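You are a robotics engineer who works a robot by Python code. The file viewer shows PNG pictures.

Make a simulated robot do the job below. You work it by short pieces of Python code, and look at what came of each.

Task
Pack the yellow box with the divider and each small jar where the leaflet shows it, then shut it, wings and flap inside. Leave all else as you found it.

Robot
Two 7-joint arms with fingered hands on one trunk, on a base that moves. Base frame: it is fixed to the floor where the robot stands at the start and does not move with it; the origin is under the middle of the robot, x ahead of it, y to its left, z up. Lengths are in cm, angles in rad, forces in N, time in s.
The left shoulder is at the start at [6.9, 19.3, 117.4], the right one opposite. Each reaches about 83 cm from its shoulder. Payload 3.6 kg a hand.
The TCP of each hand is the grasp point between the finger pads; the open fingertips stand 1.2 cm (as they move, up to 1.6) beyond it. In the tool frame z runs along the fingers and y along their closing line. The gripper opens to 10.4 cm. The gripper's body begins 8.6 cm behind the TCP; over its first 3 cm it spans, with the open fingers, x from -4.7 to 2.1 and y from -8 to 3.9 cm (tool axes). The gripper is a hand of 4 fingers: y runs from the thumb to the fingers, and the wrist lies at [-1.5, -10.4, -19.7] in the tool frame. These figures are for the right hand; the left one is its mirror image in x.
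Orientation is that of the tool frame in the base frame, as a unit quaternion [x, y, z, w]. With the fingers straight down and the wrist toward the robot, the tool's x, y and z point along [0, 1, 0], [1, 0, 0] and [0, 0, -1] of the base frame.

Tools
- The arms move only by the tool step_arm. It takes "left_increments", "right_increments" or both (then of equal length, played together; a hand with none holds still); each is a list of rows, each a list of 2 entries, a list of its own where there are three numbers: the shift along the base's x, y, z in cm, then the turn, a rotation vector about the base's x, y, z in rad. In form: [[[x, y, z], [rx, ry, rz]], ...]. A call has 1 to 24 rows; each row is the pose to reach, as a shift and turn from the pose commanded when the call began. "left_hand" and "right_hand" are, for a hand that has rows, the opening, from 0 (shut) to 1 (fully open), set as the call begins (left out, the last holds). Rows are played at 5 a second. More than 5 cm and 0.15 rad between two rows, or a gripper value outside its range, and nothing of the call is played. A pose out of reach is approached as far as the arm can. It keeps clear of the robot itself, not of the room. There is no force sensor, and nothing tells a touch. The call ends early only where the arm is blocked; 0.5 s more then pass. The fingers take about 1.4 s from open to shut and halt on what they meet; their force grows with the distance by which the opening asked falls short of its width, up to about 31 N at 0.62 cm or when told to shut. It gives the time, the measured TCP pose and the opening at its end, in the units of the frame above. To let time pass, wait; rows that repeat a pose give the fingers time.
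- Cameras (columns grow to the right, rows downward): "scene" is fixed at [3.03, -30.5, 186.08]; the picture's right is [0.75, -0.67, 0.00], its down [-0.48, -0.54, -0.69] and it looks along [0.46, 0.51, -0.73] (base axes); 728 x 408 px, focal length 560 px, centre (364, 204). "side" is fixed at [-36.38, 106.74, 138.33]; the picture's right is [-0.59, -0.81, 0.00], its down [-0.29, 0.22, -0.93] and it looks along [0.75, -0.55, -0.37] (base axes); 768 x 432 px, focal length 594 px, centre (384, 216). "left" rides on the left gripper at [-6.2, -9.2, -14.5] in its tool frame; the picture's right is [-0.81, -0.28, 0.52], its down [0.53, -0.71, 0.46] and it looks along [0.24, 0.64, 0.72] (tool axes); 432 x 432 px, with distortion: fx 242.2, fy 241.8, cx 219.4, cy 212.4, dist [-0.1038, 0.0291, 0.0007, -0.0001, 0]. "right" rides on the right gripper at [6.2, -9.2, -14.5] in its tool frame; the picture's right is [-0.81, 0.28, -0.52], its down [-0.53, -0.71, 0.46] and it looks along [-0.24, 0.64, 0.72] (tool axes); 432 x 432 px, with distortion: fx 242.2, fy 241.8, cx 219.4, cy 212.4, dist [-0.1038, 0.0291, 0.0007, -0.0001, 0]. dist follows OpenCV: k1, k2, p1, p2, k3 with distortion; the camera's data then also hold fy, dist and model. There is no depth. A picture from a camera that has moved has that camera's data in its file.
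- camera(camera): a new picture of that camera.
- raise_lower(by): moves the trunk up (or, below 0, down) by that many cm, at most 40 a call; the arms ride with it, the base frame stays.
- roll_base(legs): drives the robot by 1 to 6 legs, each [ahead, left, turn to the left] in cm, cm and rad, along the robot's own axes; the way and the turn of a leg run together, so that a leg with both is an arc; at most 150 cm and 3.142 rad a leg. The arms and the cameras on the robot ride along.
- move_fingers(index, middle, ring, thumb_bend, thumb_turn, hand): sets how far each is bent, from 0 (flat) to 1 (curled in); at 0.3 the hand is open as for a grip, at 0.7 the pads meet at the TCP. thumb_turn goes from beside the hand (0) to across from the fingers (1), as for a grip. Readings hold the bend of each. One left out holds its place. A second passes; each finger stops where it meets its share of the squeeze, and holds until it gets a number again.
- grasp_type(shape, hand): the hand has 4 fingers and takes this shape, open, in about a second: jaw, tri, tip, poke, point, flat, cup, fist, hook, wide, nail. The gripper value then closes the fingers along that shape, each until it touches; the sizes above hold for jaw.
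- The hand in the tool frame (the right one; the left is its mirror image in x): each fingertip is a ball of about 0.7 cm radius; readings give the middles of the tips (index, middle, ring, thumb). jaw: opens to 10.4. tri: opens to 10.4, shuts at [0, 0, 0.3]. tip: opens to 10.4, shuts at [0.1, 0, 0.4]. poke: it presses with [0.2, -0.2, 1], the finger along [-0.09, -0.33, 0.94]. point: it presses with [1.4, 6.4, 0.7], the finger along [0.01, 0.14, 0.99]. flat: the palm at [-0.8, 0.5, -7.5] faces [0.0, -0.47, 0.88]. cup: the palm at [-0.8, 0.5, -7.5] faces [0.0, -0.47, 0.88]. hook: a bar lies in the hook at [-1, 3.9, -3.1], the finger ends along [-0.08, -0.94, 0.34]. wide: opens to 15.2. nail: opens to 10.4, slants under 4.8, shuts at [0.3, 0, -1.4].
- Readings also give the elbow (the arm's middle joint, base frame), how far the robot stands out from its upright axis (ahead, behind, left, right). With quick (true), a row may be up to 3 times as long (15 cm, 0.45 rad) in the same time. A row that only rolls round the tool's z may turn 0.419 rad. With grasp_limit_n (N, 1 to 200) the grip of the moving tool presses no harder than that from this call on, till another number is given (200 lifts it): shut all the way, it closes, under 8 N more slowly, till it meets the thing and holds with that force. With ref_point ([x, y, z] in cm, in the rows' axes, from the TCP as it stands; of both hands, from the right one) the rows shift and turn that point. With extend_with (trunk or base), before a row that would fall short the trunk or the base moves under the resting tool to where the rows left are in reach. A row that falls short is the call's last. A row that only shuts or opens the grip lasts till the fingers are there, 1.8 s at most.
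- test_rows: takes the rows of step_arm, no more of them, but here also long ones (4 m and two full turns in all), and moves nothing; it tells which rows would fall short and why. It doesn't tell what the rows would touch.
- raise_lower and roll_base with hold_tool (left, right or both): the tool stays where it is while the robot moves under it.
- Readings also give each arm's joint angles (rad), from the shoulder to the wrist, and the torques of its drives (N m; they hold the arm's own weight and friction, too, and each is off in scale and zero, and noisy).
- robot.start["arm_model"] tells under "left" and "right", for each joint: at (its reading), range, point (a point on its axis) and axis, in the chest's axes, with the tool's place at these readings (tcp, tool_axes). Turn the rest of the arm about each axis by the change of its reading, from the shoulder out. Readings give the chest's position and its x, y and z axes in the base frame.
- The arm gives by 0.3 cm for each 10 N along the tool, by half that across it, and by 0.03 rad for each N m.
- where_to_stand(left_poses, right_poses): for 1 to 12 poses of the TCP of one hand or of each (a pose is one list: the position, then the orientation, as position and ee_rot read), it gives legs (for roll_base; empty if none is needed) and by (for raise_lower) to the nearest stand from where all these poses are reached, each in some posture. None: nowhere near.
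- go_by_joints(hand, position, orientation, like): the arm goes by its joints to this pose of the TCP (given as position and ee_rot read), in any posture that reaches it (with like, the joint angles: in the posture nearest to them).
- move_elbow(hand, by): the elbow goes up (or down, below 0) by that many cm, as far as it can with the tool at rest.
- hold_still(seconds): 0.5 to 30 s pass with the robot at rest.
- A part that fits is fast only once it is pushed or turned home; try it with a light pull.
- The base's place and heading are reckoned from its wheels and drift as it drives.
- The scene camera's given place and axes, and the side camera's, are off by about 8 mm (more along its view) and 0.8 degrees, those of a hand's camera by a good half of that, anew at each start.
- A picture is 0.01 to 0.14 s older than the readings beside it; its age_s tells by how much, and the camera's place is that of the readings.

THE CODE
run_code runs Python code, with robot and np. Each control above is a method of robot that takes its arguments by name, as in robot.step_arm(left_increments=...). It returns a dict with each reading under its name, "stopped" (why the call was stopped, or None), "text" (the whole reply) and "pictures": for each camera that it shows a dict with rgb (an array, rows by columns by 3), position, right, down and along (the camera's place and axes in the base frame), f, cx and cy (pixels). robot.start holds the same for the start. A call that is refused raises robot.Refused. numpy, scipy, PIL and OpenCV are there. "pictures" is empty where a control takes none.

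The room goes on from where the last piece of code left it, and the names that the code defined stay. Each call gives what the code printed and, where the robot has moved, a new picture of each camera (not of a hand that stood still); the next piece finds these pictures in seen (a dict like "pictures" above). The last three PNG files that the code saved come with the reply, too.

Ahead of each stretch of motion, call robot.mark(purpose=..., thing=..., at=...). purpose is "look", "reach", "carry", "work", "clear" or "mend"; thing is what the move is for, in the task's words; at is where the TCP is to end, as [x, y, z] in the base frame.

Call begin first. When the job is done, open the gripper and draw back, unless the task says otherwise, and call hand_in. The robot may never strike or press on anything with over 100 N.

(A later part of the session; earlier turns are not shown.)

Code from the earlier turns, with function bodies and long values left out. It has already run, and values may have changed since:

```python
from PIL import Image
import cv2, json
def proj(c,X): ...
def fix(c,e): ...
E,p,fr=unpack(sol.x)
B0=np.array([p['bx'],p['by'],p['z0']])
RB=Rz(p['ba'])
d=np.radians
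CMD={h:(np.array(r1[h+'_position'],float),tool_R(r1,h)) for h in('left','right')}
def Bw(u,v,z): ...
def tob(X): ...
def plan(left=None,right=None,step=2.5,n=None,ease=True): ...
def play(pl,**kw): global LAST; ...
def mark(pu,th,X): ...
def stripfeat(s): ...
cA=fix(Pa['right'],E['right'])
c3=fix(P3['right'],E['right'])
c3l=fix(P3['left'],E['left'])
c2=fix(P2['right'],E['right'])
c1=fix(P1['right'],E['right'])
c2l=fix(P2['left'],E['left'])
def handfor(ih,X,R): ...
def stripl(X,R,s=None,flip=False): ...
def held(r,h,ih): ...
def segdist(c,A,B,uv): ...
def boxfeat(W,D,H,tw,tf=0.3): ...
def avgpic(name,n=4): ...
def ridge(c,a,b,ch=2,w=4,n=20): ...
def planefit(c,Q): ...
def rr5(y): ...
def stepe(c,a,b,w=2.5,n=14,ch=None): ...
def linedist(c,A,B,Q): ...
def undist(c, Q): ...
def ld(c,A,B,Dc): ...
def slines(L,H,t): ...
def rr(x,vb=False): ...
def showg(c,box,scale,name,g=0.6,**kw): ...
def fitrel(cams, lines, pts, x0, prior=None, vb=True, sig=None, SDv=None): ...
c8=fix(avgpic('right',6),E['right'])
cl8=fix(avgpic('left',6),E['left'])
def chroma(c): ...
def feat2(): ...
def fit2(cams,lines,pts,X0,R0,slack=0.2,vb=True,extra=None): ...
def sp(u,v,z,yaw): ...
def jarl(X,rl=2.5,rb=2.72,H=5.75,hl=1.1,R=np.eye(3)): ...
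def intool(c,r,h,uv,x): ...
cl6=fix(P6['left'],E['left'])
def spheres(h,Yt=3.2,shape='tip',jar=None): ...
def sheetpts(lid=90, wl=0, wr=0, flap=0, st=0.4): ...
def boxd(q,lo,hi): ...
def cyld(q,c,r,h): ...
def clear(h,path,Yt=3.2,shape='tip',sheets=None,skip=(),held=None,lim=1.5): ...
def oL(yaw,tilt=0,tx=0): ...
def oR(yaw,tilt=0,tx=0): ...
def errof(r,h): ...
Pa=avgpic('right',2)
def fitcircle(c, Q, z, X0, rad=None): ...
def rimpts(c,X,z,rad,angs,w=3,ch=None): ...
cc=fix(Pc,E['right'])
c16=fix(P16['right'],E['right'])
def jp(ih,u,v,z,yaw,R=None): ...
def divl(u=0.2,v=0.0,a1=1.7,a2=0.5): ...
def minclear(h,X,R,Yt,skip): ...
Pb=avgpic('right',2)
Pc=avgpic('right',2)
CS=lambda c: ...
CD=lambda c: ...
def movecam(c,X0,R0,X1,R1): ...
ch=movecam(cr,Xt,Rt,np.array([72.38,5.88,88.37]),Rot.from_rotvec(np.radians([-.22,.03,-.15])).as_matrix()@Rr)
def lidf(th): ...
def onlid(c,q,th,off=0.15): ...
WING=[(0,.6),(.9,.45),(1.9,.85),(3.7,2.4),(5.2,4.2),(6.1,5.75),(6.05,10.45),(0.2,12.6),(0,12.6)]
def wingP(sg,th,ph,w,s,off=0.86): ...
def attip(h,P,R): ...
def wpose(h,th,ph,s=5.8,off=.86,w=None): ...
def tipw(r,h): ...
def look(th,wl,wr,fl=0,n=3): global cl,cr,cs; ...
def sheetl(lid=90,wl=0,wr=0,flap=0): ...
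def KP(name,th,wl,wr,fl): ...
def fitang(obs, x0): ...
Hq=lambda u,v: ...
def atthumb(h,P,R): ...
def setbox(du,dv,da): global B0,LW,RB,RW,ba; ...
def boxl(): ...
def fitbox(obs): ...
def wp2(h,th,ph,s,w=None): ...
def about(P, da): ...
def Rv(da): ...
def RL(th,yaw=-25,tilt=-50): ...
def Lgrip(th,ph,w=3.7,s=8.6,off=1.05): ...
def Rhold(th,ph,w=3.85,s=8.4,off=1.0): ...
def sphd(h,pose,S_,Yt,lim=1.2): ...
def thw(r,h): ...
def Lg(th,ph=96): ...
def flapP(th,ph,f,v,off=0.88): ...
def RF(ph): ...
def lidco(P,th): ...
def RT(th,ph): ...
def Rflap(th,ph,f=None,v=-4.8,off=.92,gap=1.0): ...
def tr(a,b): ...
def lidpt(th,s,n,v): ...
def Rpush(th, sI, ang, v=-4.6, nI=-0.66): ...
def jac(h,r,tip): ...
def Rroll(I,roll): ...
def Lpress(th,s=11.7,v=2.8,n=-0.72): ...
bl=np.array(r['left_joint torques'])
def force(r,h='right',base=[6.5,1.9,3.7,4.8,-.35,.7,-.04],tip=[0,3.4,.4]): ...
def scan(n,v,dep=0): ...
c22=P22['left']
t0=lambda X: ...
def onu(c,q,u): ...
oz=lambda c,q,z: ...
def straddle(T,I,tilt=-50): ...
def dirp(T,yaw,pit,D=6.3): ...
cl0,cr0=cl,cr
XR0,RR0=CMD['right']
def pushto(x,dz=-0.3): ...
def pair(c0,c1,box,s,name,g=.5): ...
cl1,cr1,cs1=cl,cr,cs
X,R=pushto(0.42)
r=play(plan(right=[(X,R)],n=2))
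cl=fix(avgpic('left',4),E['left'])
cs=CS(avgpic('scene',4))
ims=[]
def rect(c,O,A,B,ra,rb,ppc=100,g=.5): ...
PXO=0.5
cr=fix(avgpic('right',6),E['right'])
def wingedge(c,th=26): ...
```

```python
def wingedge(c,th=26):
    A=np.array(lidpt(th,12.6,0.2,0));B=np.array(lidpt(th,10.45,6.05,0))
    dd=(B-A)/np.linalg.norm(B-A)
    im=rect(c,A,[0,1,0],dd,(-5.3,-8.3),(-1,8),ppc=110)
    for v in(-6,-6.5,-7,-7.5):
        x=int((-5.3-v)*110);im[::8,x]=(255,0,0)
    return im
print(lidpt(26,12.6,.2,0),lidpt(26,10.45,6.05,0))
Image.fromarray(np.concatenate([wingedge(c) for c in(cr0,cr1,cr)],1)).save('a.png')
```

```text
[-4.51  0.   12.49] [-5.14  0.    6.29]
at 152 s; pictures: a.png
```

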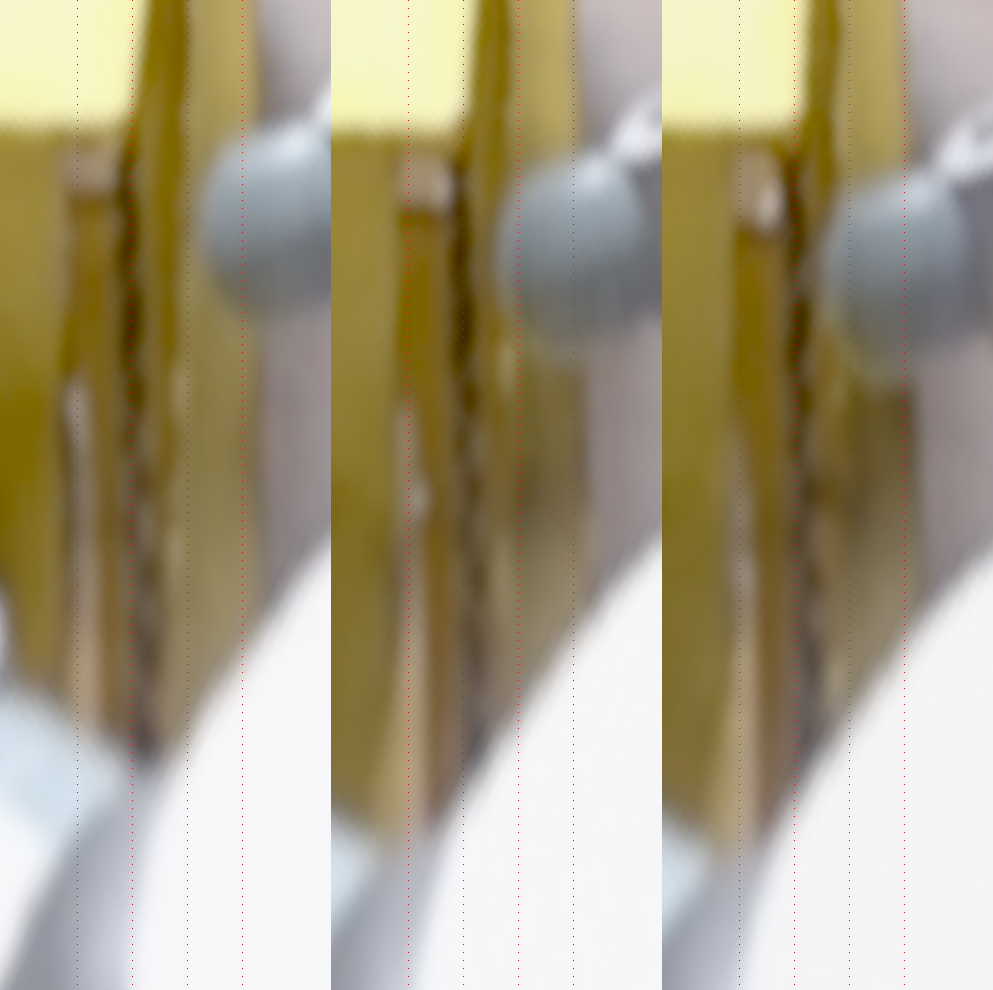

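```python
cl2,cr2,cs2=cl,cr,cs
X,R=pushto(0.58)
mark('mend','right wing of the yellow box',X)
r=play(plan(right=[(X,R)],n=2))
print('tip',tob(tipw(r,'right')),'thumb',tob(thw(r,'right')))
force(r,'left',bl,[0,0,.4])
_=avgpic('right',6)
cr=fix(avgpic('right',5),E['right']);cl=fix(avgpic('left',4),E['left']);cs=CS(avgpic('scene',4))
Image.fromarray(np.concatenate([wingedge(c) for c in(cr1,cr2,cr)],1)).save('a.png')
pair(cl1,cl,(180,260,320,380),4,'b.png');pair(cs1,cs,(415,250,470,305),9,'c.png')
```

```text
t 152.8 stopped None
right [58.76 12.91 87.51] box [-4.46 -6.58  8.54] err [-0.08 -0.05  0.1 ] [ 0.02 -0.22  0.22] gap 2.55 q [ 0.62  0.22 -0.95  2.3  -0.39 -1.58  2.07] elb [30.62, -15.89, 87.0]
   tips [[0.46, 1.59, 0.39], [-0.95, -0.41, -5.08], [-2.48, -0.63, -5.9], [0.07, -2.43, 0.21]] bend [0.63, 0.96, 0.98, 0.57, 1.0] tq [6.63, -2.09, 1.65, 4.9, -0.45, 0.93, 0.06]
tip [-2.97 -7.35  8.26] thumb [-5.89 -4.66  9.04]
left force by hand [-0.8 -0.9 -1.8]
at 153 s; pictures: scene, right, side, a.png, b.png, c.png
```

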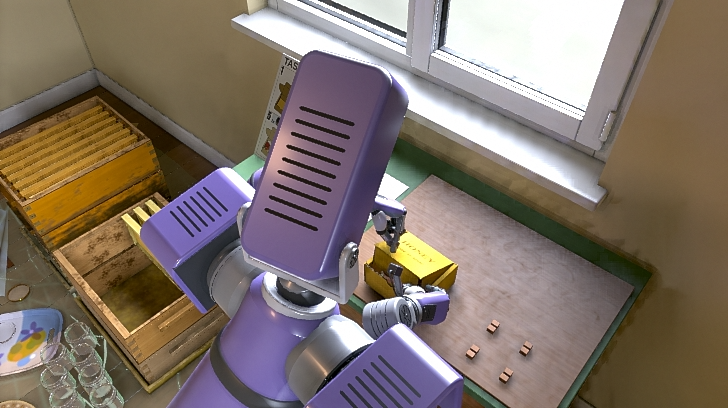

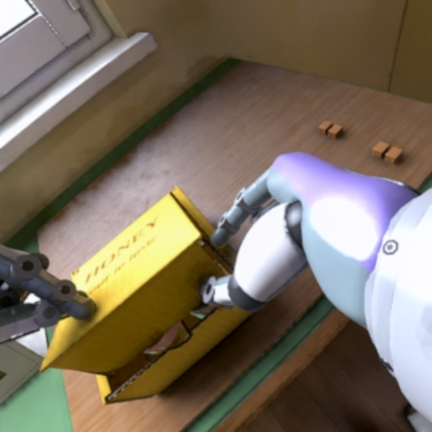

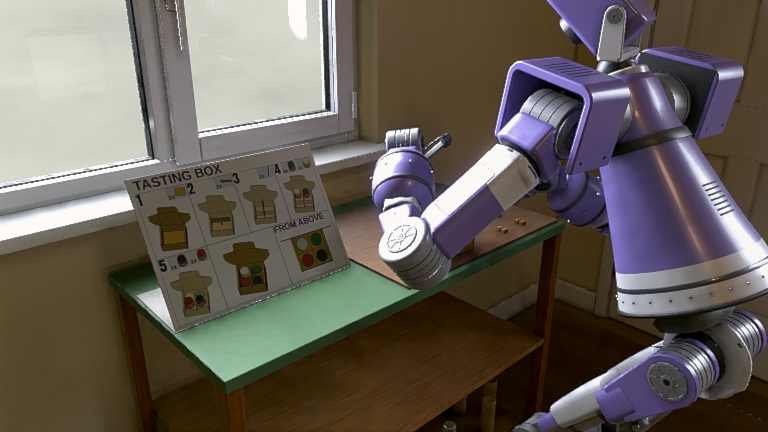

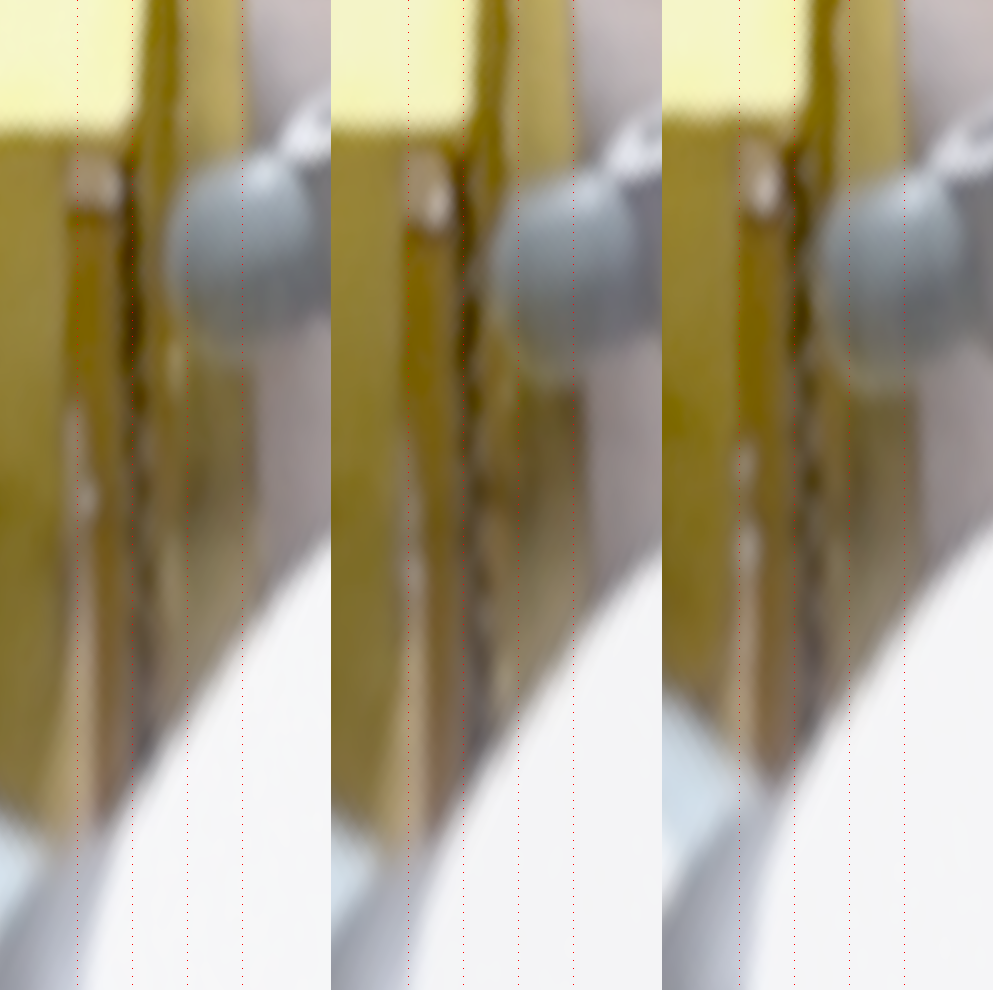

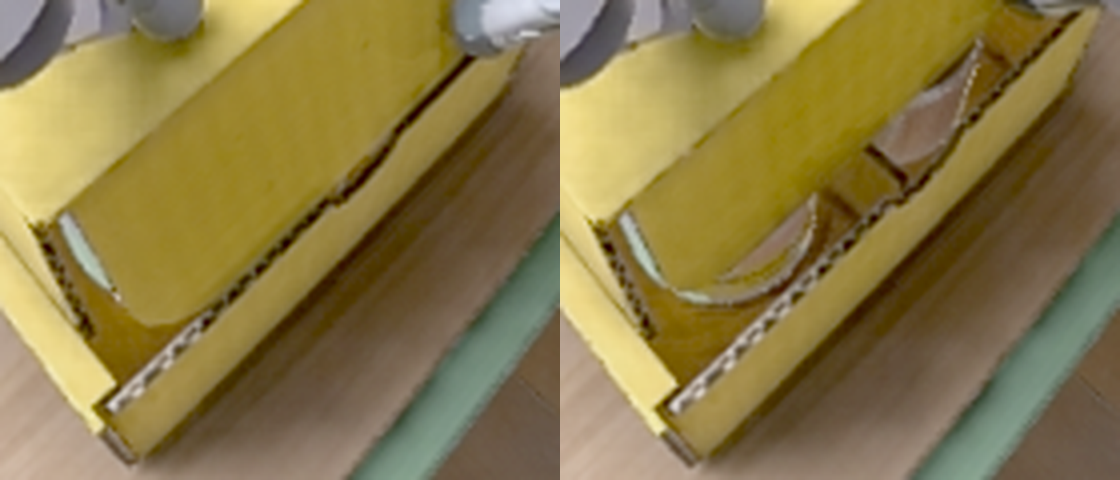

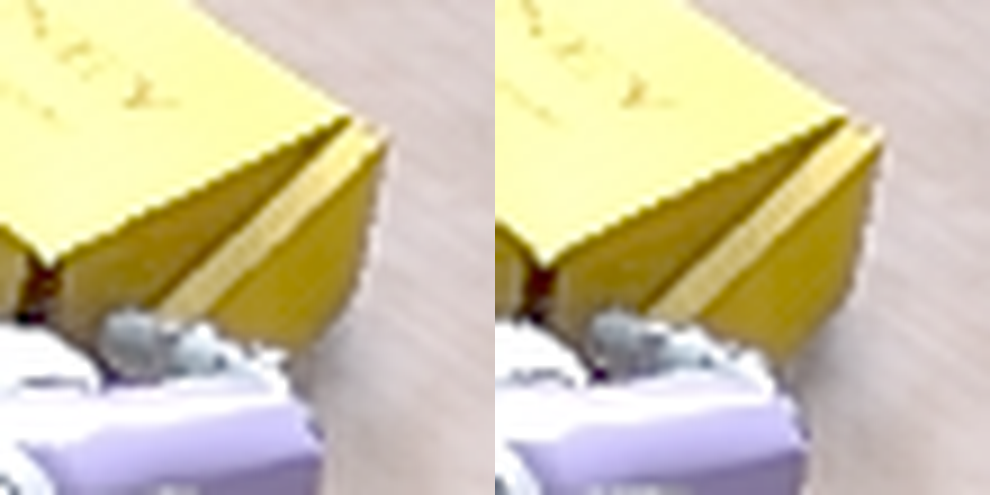

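```python
pair(cl0,cl,(235,272,290,335),9,'a.png');pair(cr0,cr,(145,300,215,370),7,'b.png')
pair(cr0,cr,(165,180,245,290),6.5,'c.png')
```

```text
at 153 s; pictures: a.png, b.png, c.png
```

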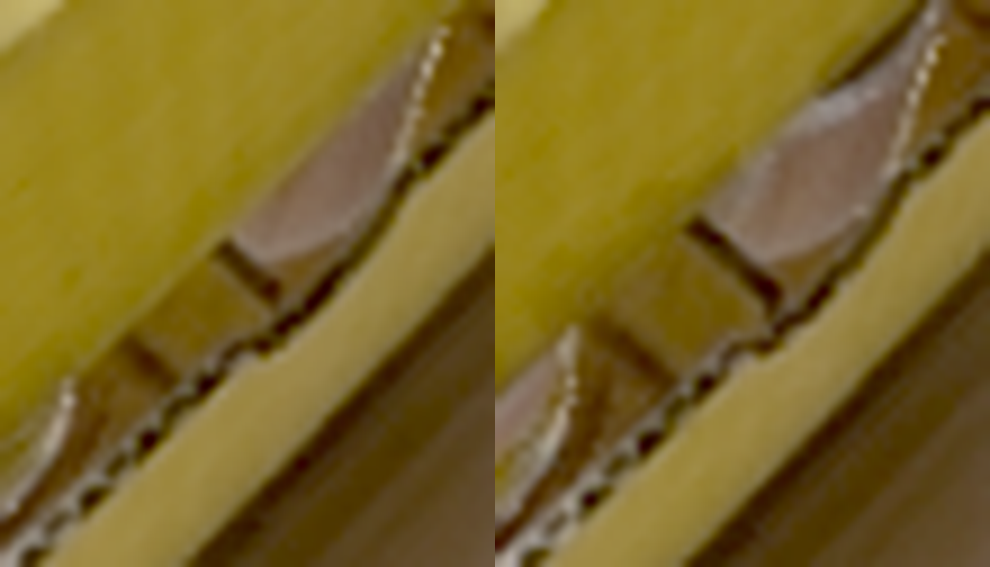

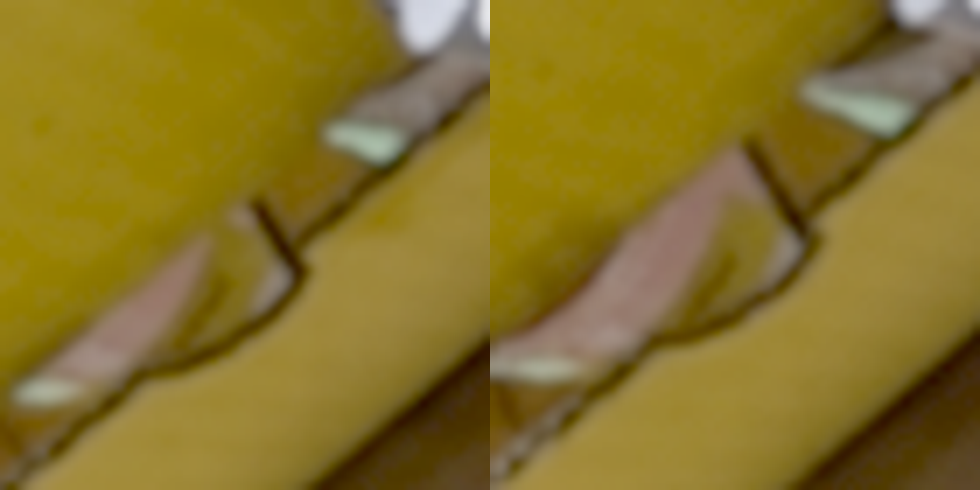

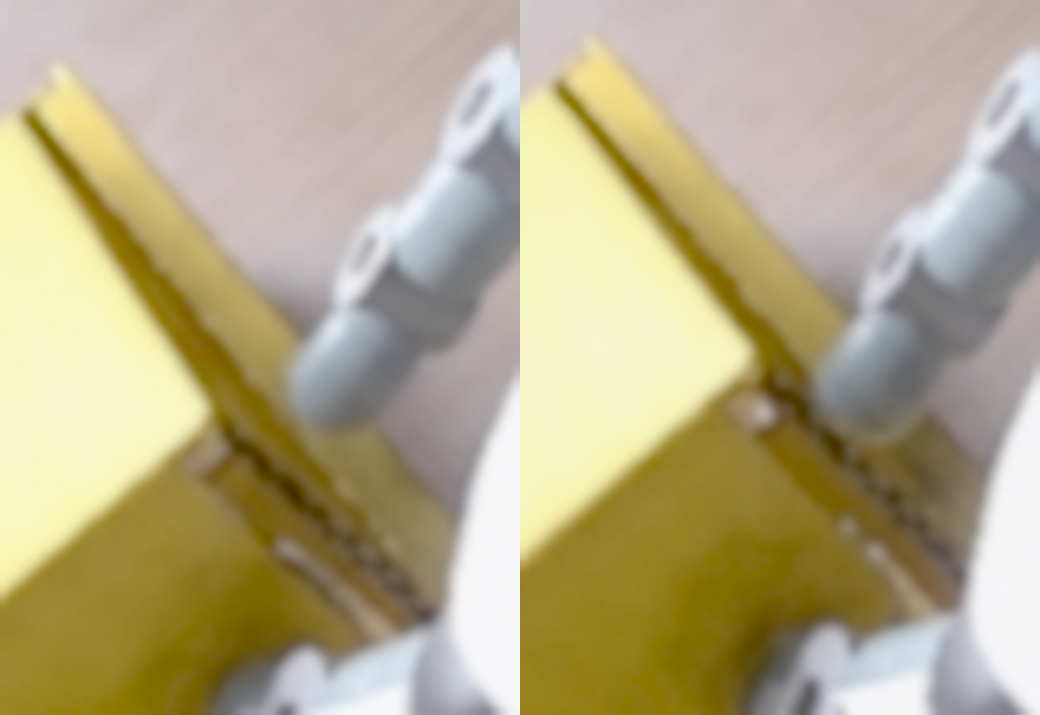

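```python
cl3,cr3,cs3=cl,cr,cs
X,R=pushto(0.78)
mark('mend','right wing of the yellow box',X)
r=play(plan(right=[(X,R)],n=2))
print('tip',tob(tipw(r,'right')),'thumb',tob(thw(r,'right')))
force(r,'left',bl,[0,0,.4])
_=avgpic('right',6)
cr=fix(avgpic('right',5),E['right']);cl=fix(avgpic('left',4),E['left']);cs=CS(avgpic('scene',4))
Image.fromarray(np.concatenate([wingedge(c) for c in(cr2,cr3,cr)],1)).save('a.png')
pair(cl3,cl,(180,260,320,380),4,'b.png');pair(cs1,cs,(415,250,470,305),9,'c.png')
```

```text
t 154.0 stopped None
right [58.77 12.96 87.51] box [-4.44 -6.53  8.54] err [-0.05 -0.2   0.1 ] [-0.   -0.32  0.05] gap 3.03 q [ 0.62  0.21 -0.95  2.3  -0.39 -1.58  2.07] elb [30.62, -15.89, 87.0]
   tips [[0.61, 1.79, 0.44], [-0.95, -0.41, -5.08], [-2.48, -0.63, -5.9], [-0.09, -2.72, 0.29]] bend [0.62, 0.96, 0.98, 0.56, 1.0] tq [6.24, -3.75, 1.23, 5.5, -0.27, 1.51, 0.06]
tip [-2.71 -7.38  8.29] thumb [-6.11 -4.4   8.94]
left force by hand [-1.2 -1.1 -1.9]
at 154 s; pictures: scene, side, a.png, b.png, c.png
```

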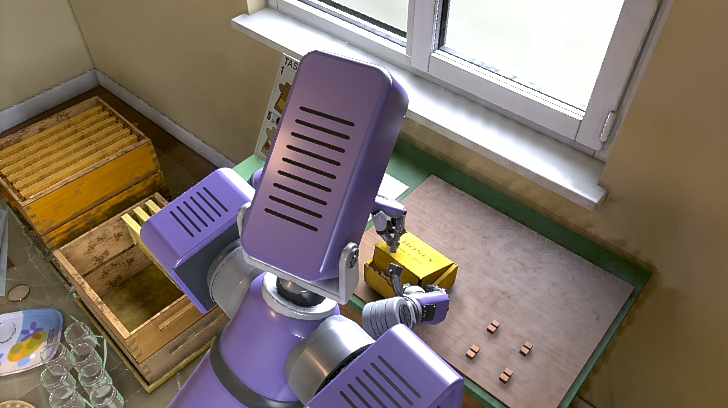

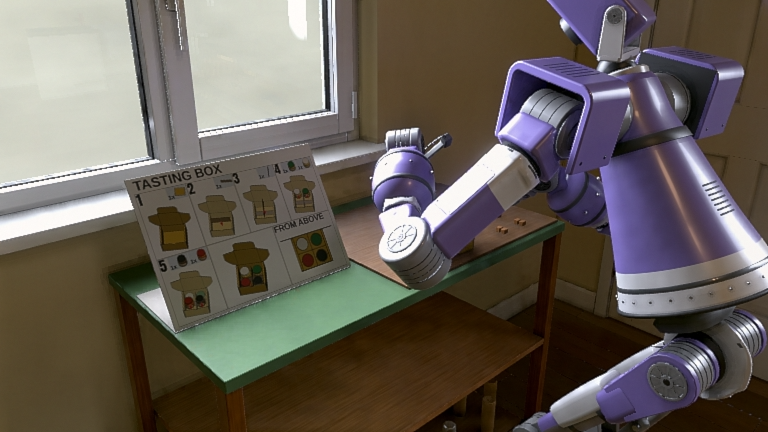

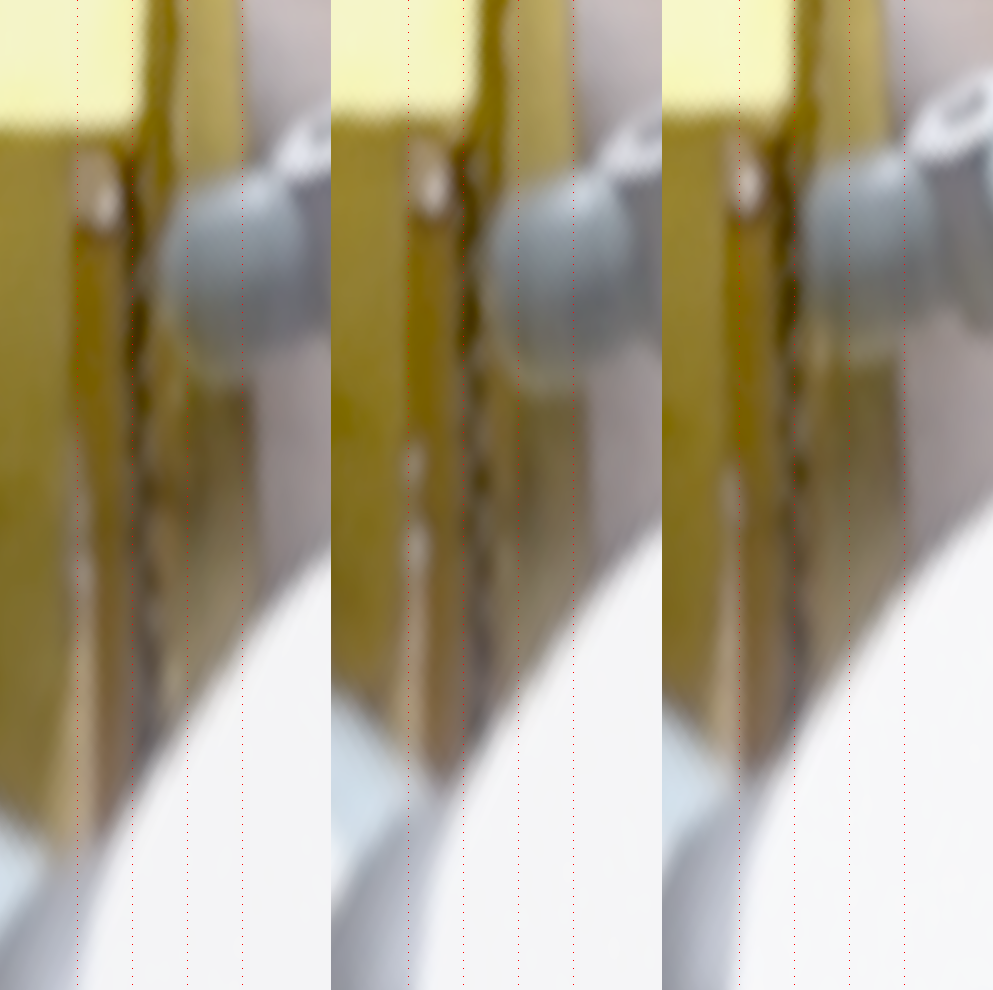

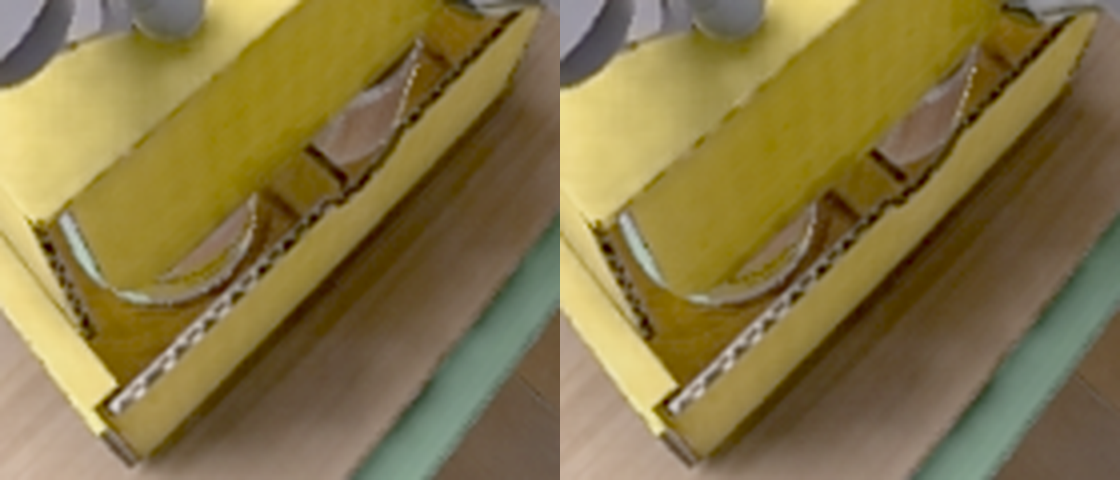

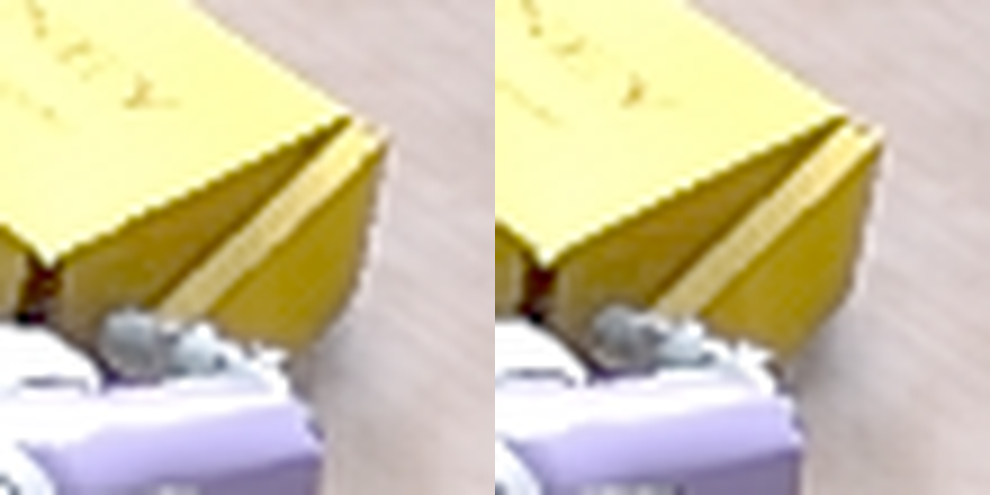

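```python
force(r,'right',[6.4,-2.0,2.1,5.1,-.65,.8,.05],[0.6,1.7,.4])
def front(c,z,g=.45):
    im=rect(c,[0,0,z],[0,1,0],[1,0,0],(8,-8),(-3.5,-7.5),ppc=66,g=g)
    for v in(-7,-1.3,0,1.3,7):
        x=int((8-v)*66);im[::8,x]=(255,0,0)
    for u in(-6.63,):
        y=int((-3.5-u)*66);im[y,::8]=(255,0,0)
    return im
Image.fromarray(np.concatenate([front(cl3,4.85),front(cr3,4.85),front(cl,4.85),front(cr,4.85)],0)).save('a.png')
Image.fromarray(np.concatenate([front(cl3,7.05),front(cr3,7.05),front(cl,7.05),front(cr,7.05)],0)).save('b.png')
```

```text
right force by hand [0.3 3.5 0.7]
at 154 s; pictures: a.png, b.png
```

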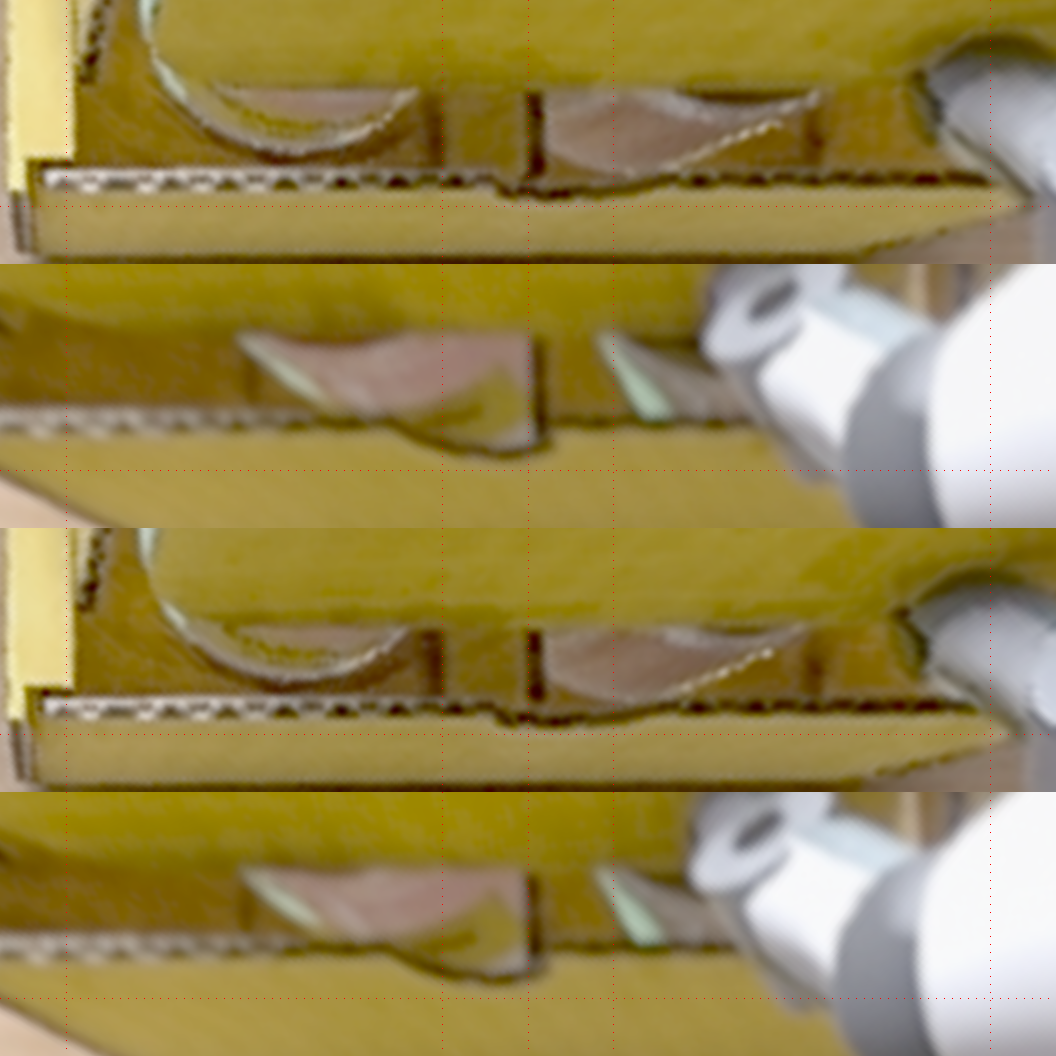

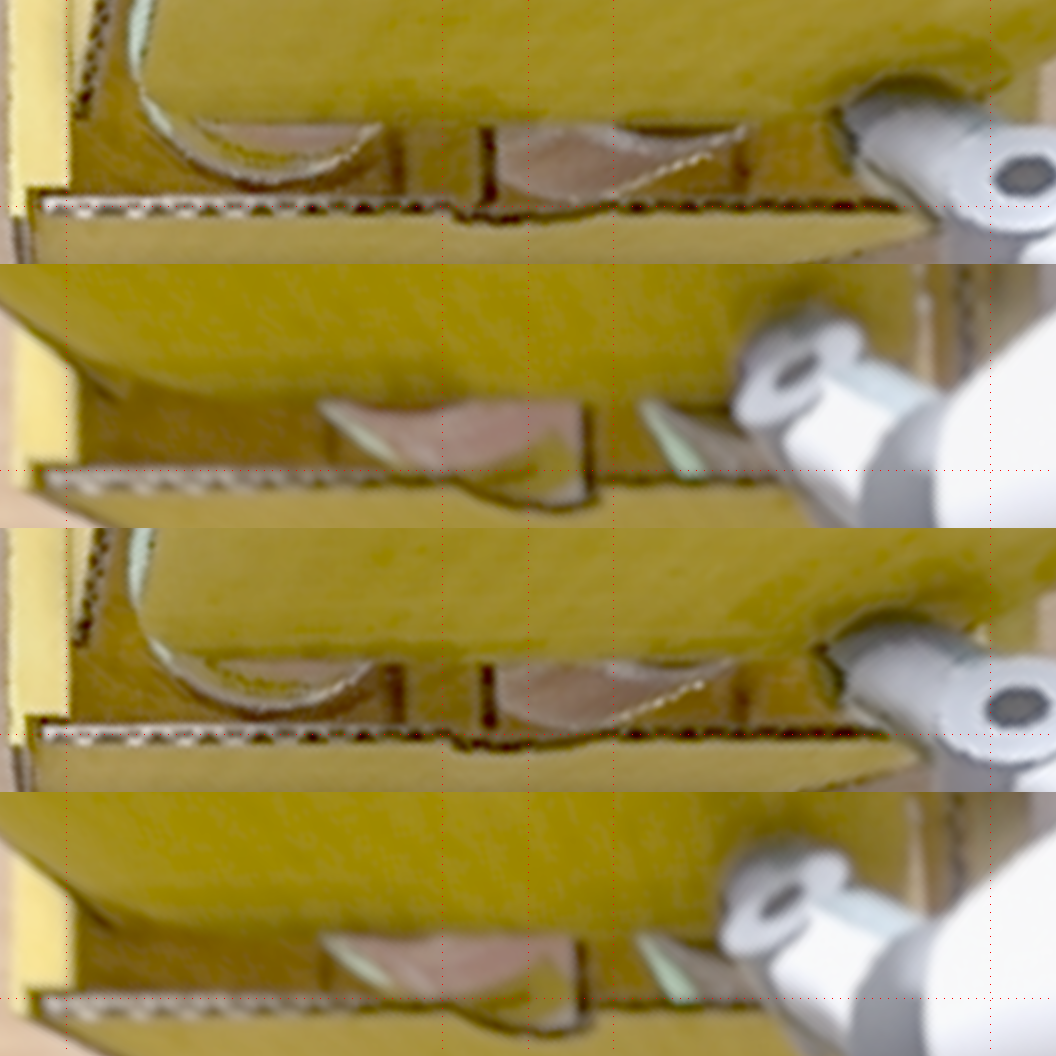

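```python
cl4,cr4,cs4=cl,cr,cs
def pushto2(x,du,dz): return (XR0+RB@np.array([du,x,dz]),RR0)
XL,RL_=CMD['left']
up=RB@np.array([np.sin(d(26)),0,np.cos(d(26))])
pr=[pushto2(0.45,-0.3,-0.4),pushto2(0.42,-0.9,-0.62),pushto2(0.5,-1.25,-0.75),pushto2(0.68,-1.25,-0.72),pushto2(0.82,-1.25,-0.66)]
plf=[(XL+up*a,RL_) for a in(0.03,0.06,0.1,0.1,0.1)]
mark('mend','right wing of the yellow box',pr[-1][0])
r=play({'left':plf,'right':pr})
print('tip',tob(tipw(r,'right')),'thumb',tob(thw(r,'right')))
force(r,'left',bl,[0,0,.4]);force(r,'right',[6.4,-2.0,2.1,5.1,-.65,.8,.05],[0.6,1.7,.4])
_=avgpic('right',6)
cr=fix(avgpic('right',5),E['right']);cl=fix(avgpic('left',4),E['left']);cs=CS(avgpic('scene',4))
Image.fromarray(np.concatenate([wingedge(c) for c in(cr3,cr4,cr)],1)).save('a.png')
pair(cl4,cl,(180,260,320,380),4,'b.png');pair(cs1,cs,(415,250,470,305),9,'c.png')
```

```text
t 155.5 stopped None
left [59.57 21.95 92.23] box [-2.99  2.38 13.26] err [-0.06 -0.04  0.19] [-0.03 -0.12  0.04] gap 0.0 q [ 0.67  0.87 -0.19  2.25  1.2  -1.24  0.51] elb [31.47, 50.49, 97.71]
   tips [[-0.36, -0.5, 0.12], [0.93, -0.25, -5.82], [2.56, -0.49, -6.62], [0.72, 0.53, 0.03]] bend [0.73, 1.0, 1.0, 0.7, 1.0] tq [5.5, 4.99, 3.92, 2.88, 0.24, 0.61, -0.01]
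right [57.63 13.03 87.13] box [-5.57 -6.37  8.16] err [ 0.06 -0.08  0.08] [ 0.16 -0.43  0.09] gap 3.34 q [ 0.58  0.22 -0.97  2.32 -0.43 -1.57  2.08] elb [29.41, -15.68, 86.65]
   tips [[0.51, 1.8, 0.39], [-0.95, -0.41, -5.08], [-2.48, -0.63, -5.9], [0.04, -2.95, 0.29]] bend [0.62, 0.96, 0.98, 0.54, 1.0] tq [4.37, -3.23, 0.63, 4.19, 0.13, 0.79, -0.08]
tip [-3.92 -7.29  7.87] thumb [-7.32 -4.04  8.71]
left force by hand [-0.3 -0.6 -0.8]
right force by hand [-1.6  2.9 -2.3]
at 155 s; pictures: scene, right, side, a.png, b.png, c.png
```

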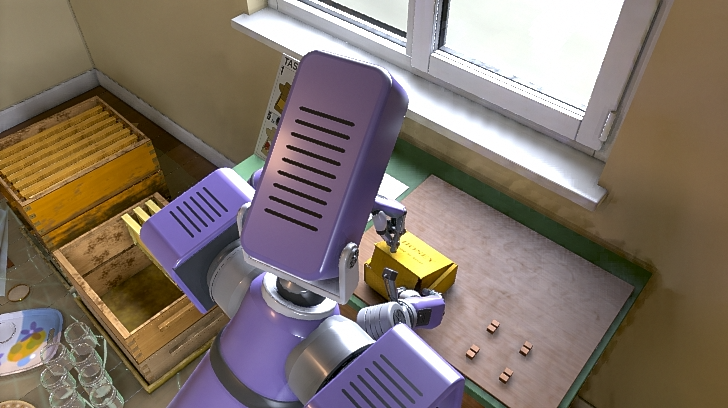

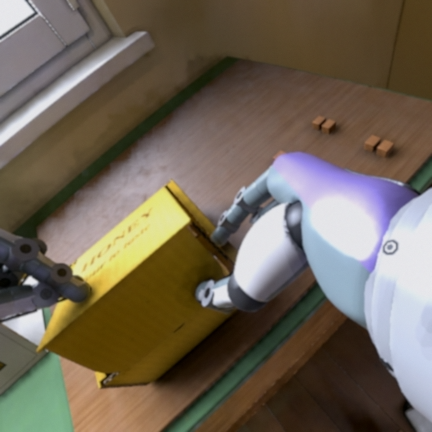

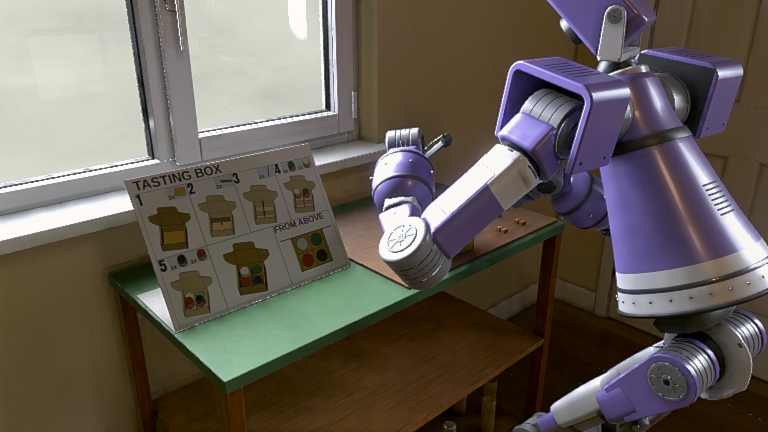

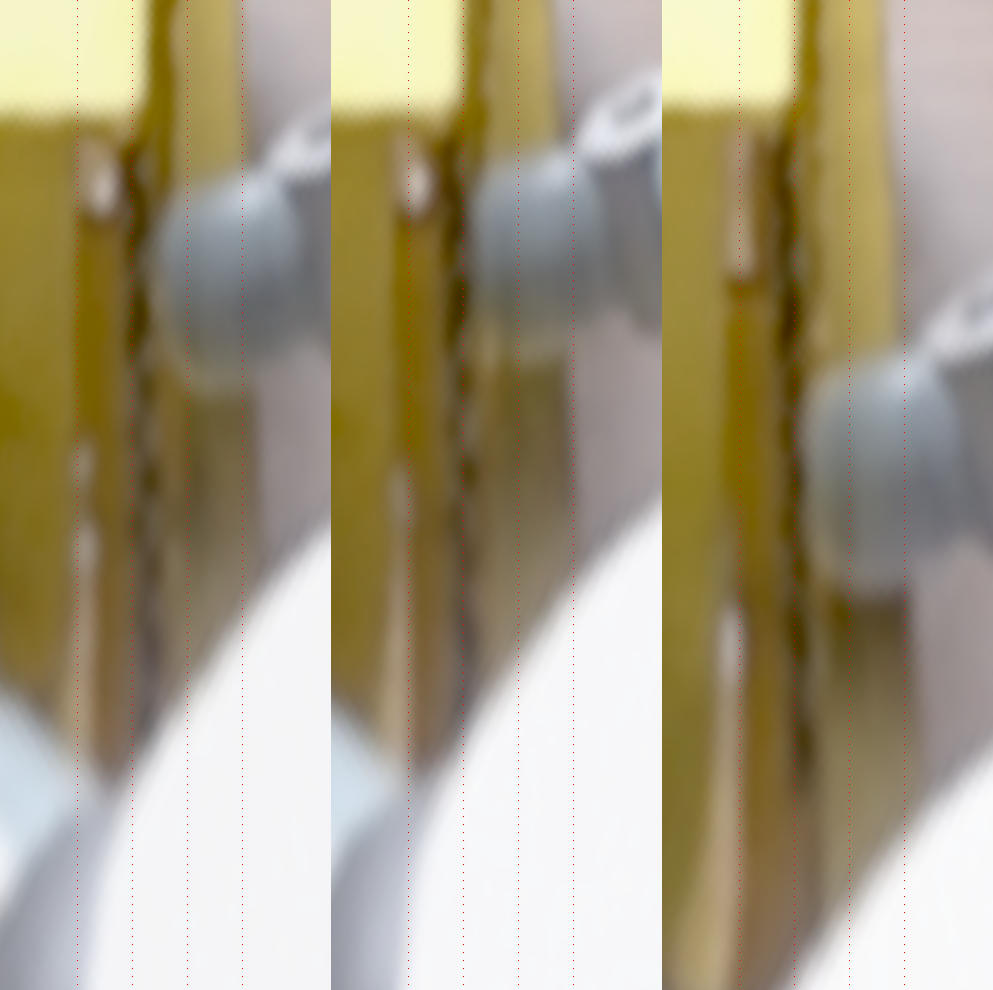

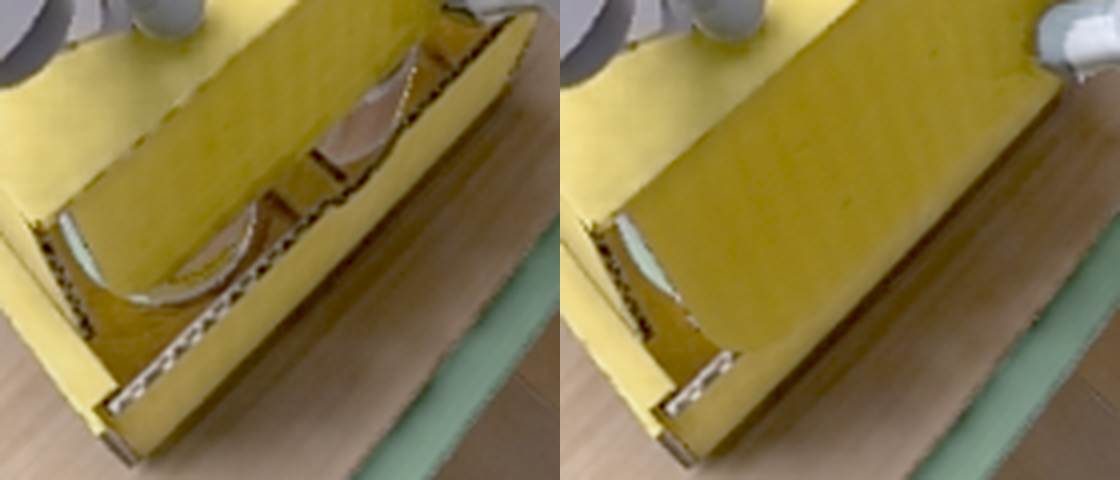

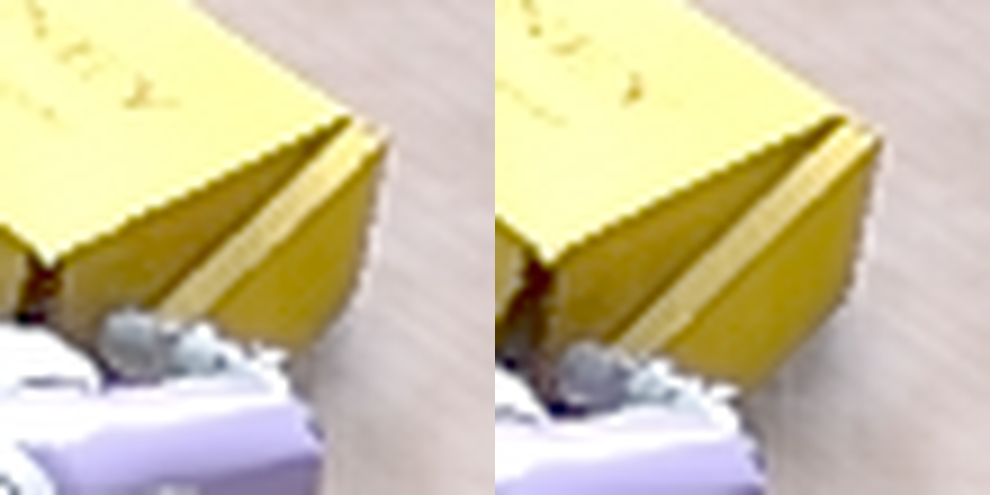

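```python
for k,v in list(globals().items()):
    if isinstance(v,dict) and 'rgb' in v:
        print(k,v['rgb'].shape,tob(np.array(v['position'])))
import os
print([f for f in os.listdir('.') if f.endswith('.png')])
```

```text
c (432, 432, 3) [-13.29  -7.27  24.16]
Pa (432, 432, 3) [  9.2  -18.26  16.06]
Pb (432, 432, 3) [  0.31 -38.63  20.08]
cA (432, 432, 3) [-14.33 -20.79  18.7 ]
c3 (432, 432, 3) [-14.07 -19.36  27.37]
c3l (432, 432, 3) [-6.24 28.65 27.15]
c2 (432, 432, 3) [-14.09 -20.68  22.21]
c1 (432, 432, 3) [-11.44 -12.6   28.41]
c2l (432, 432, 3) [-6.24 28.68 27.11]
cl (432, 432, 3) [-10.57   7.53  28.58]
cl3 (432, 432, 3) [-10.56   7.58  28.55]
cr (432, 432, 3) [-15.3   -6.79  24.89]
cs (408, 728, 3) [-62.56 -45.26 106.28]
c8 (432, 432, 3) [-11.01   2.39  18.79]
cc (432, 432, 3) [  8.57 -20.28  20.39]
cl8 (432, 432, 3) [-6.24 28.65 27.15]
cl4 (432, 432, 3) [-10.58   7.57  28.55]
cl6 (432, 432, 3) [-6.24 28.65 27.15]
cl2 (432, 432, 3) [-10.57   7.6   28.55]
Pc (432, 432, 3) [  0.11 -38.39  21.89]
c16 (432, 432, 3) [  8.71 -18.88  20.51]
cd (432, 768, 3) [-92.84  94.15  59.79]
ch (432, 432, 3) [ -1.44 -13.18  25.73]
c22 (432, 432, 3) [-9.94  2.47 18.78]
cl0 (432, 432, 3) [-10.59   7.57  28.53]
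cr0 (432, 432, 3) [-14.06  -7.49  25.55]
cl1 (432, 432, 3) [-10.59   7.59  28.52]
cr1 (432, 432, 3) [-13.93  -7.2   25.1 ]
cs1 (408, 728, 3) [-62.56 -45.26 106.28]
cr2 (432, 432, 3) [-14.04  -7.07  25.06]
cs2 (408, 728, 3) [-62.56 -45.26 106.28]
_ (432, 432, 3) [-14.55  -6.99  23.99]
cr3 (432, 432, 3) [-14.03  -7.    25.2 ]
cs3 (408, 728, 3) [-62.56 -45.26 106.28]
cr4 (432, 432, 3) [-13.97  -6.79  25.15]
cs4 (408, 728, 3) [-62.56 -45.26 106.28]
['a.png', 'c.png', 'b.png']
at 155 s; pictures: none, as the robot has not moved
```

```python
def sheet(cs_,name,s=1.2,g=.7,cols=3):
    ims=[cv2.resize(np.uint8(255*(c['rgb']/255.)**g),None,fx=s,fy=s,interpolation=cv2.INTER_CUBIC) for c in cs_]
    while len(ims)%cols: ims.append(ims[0]*0)
    Image.fromarray(np.concatenate([np.concatenate(ims[i:i+cols],1) for i in range(0,len(ims),cols)],0)).save(name)
sheet([c1,c2,c3,cA,c8,c22],'a.png');sheet([Pa,Pb,Pc,cc,c16,ch],'b.png');sheet([c3l,c2l,cl8,cl6],'c.png',cols=2)
```

```text
at 155 s; pictures: a.png, b.png, c.png
```

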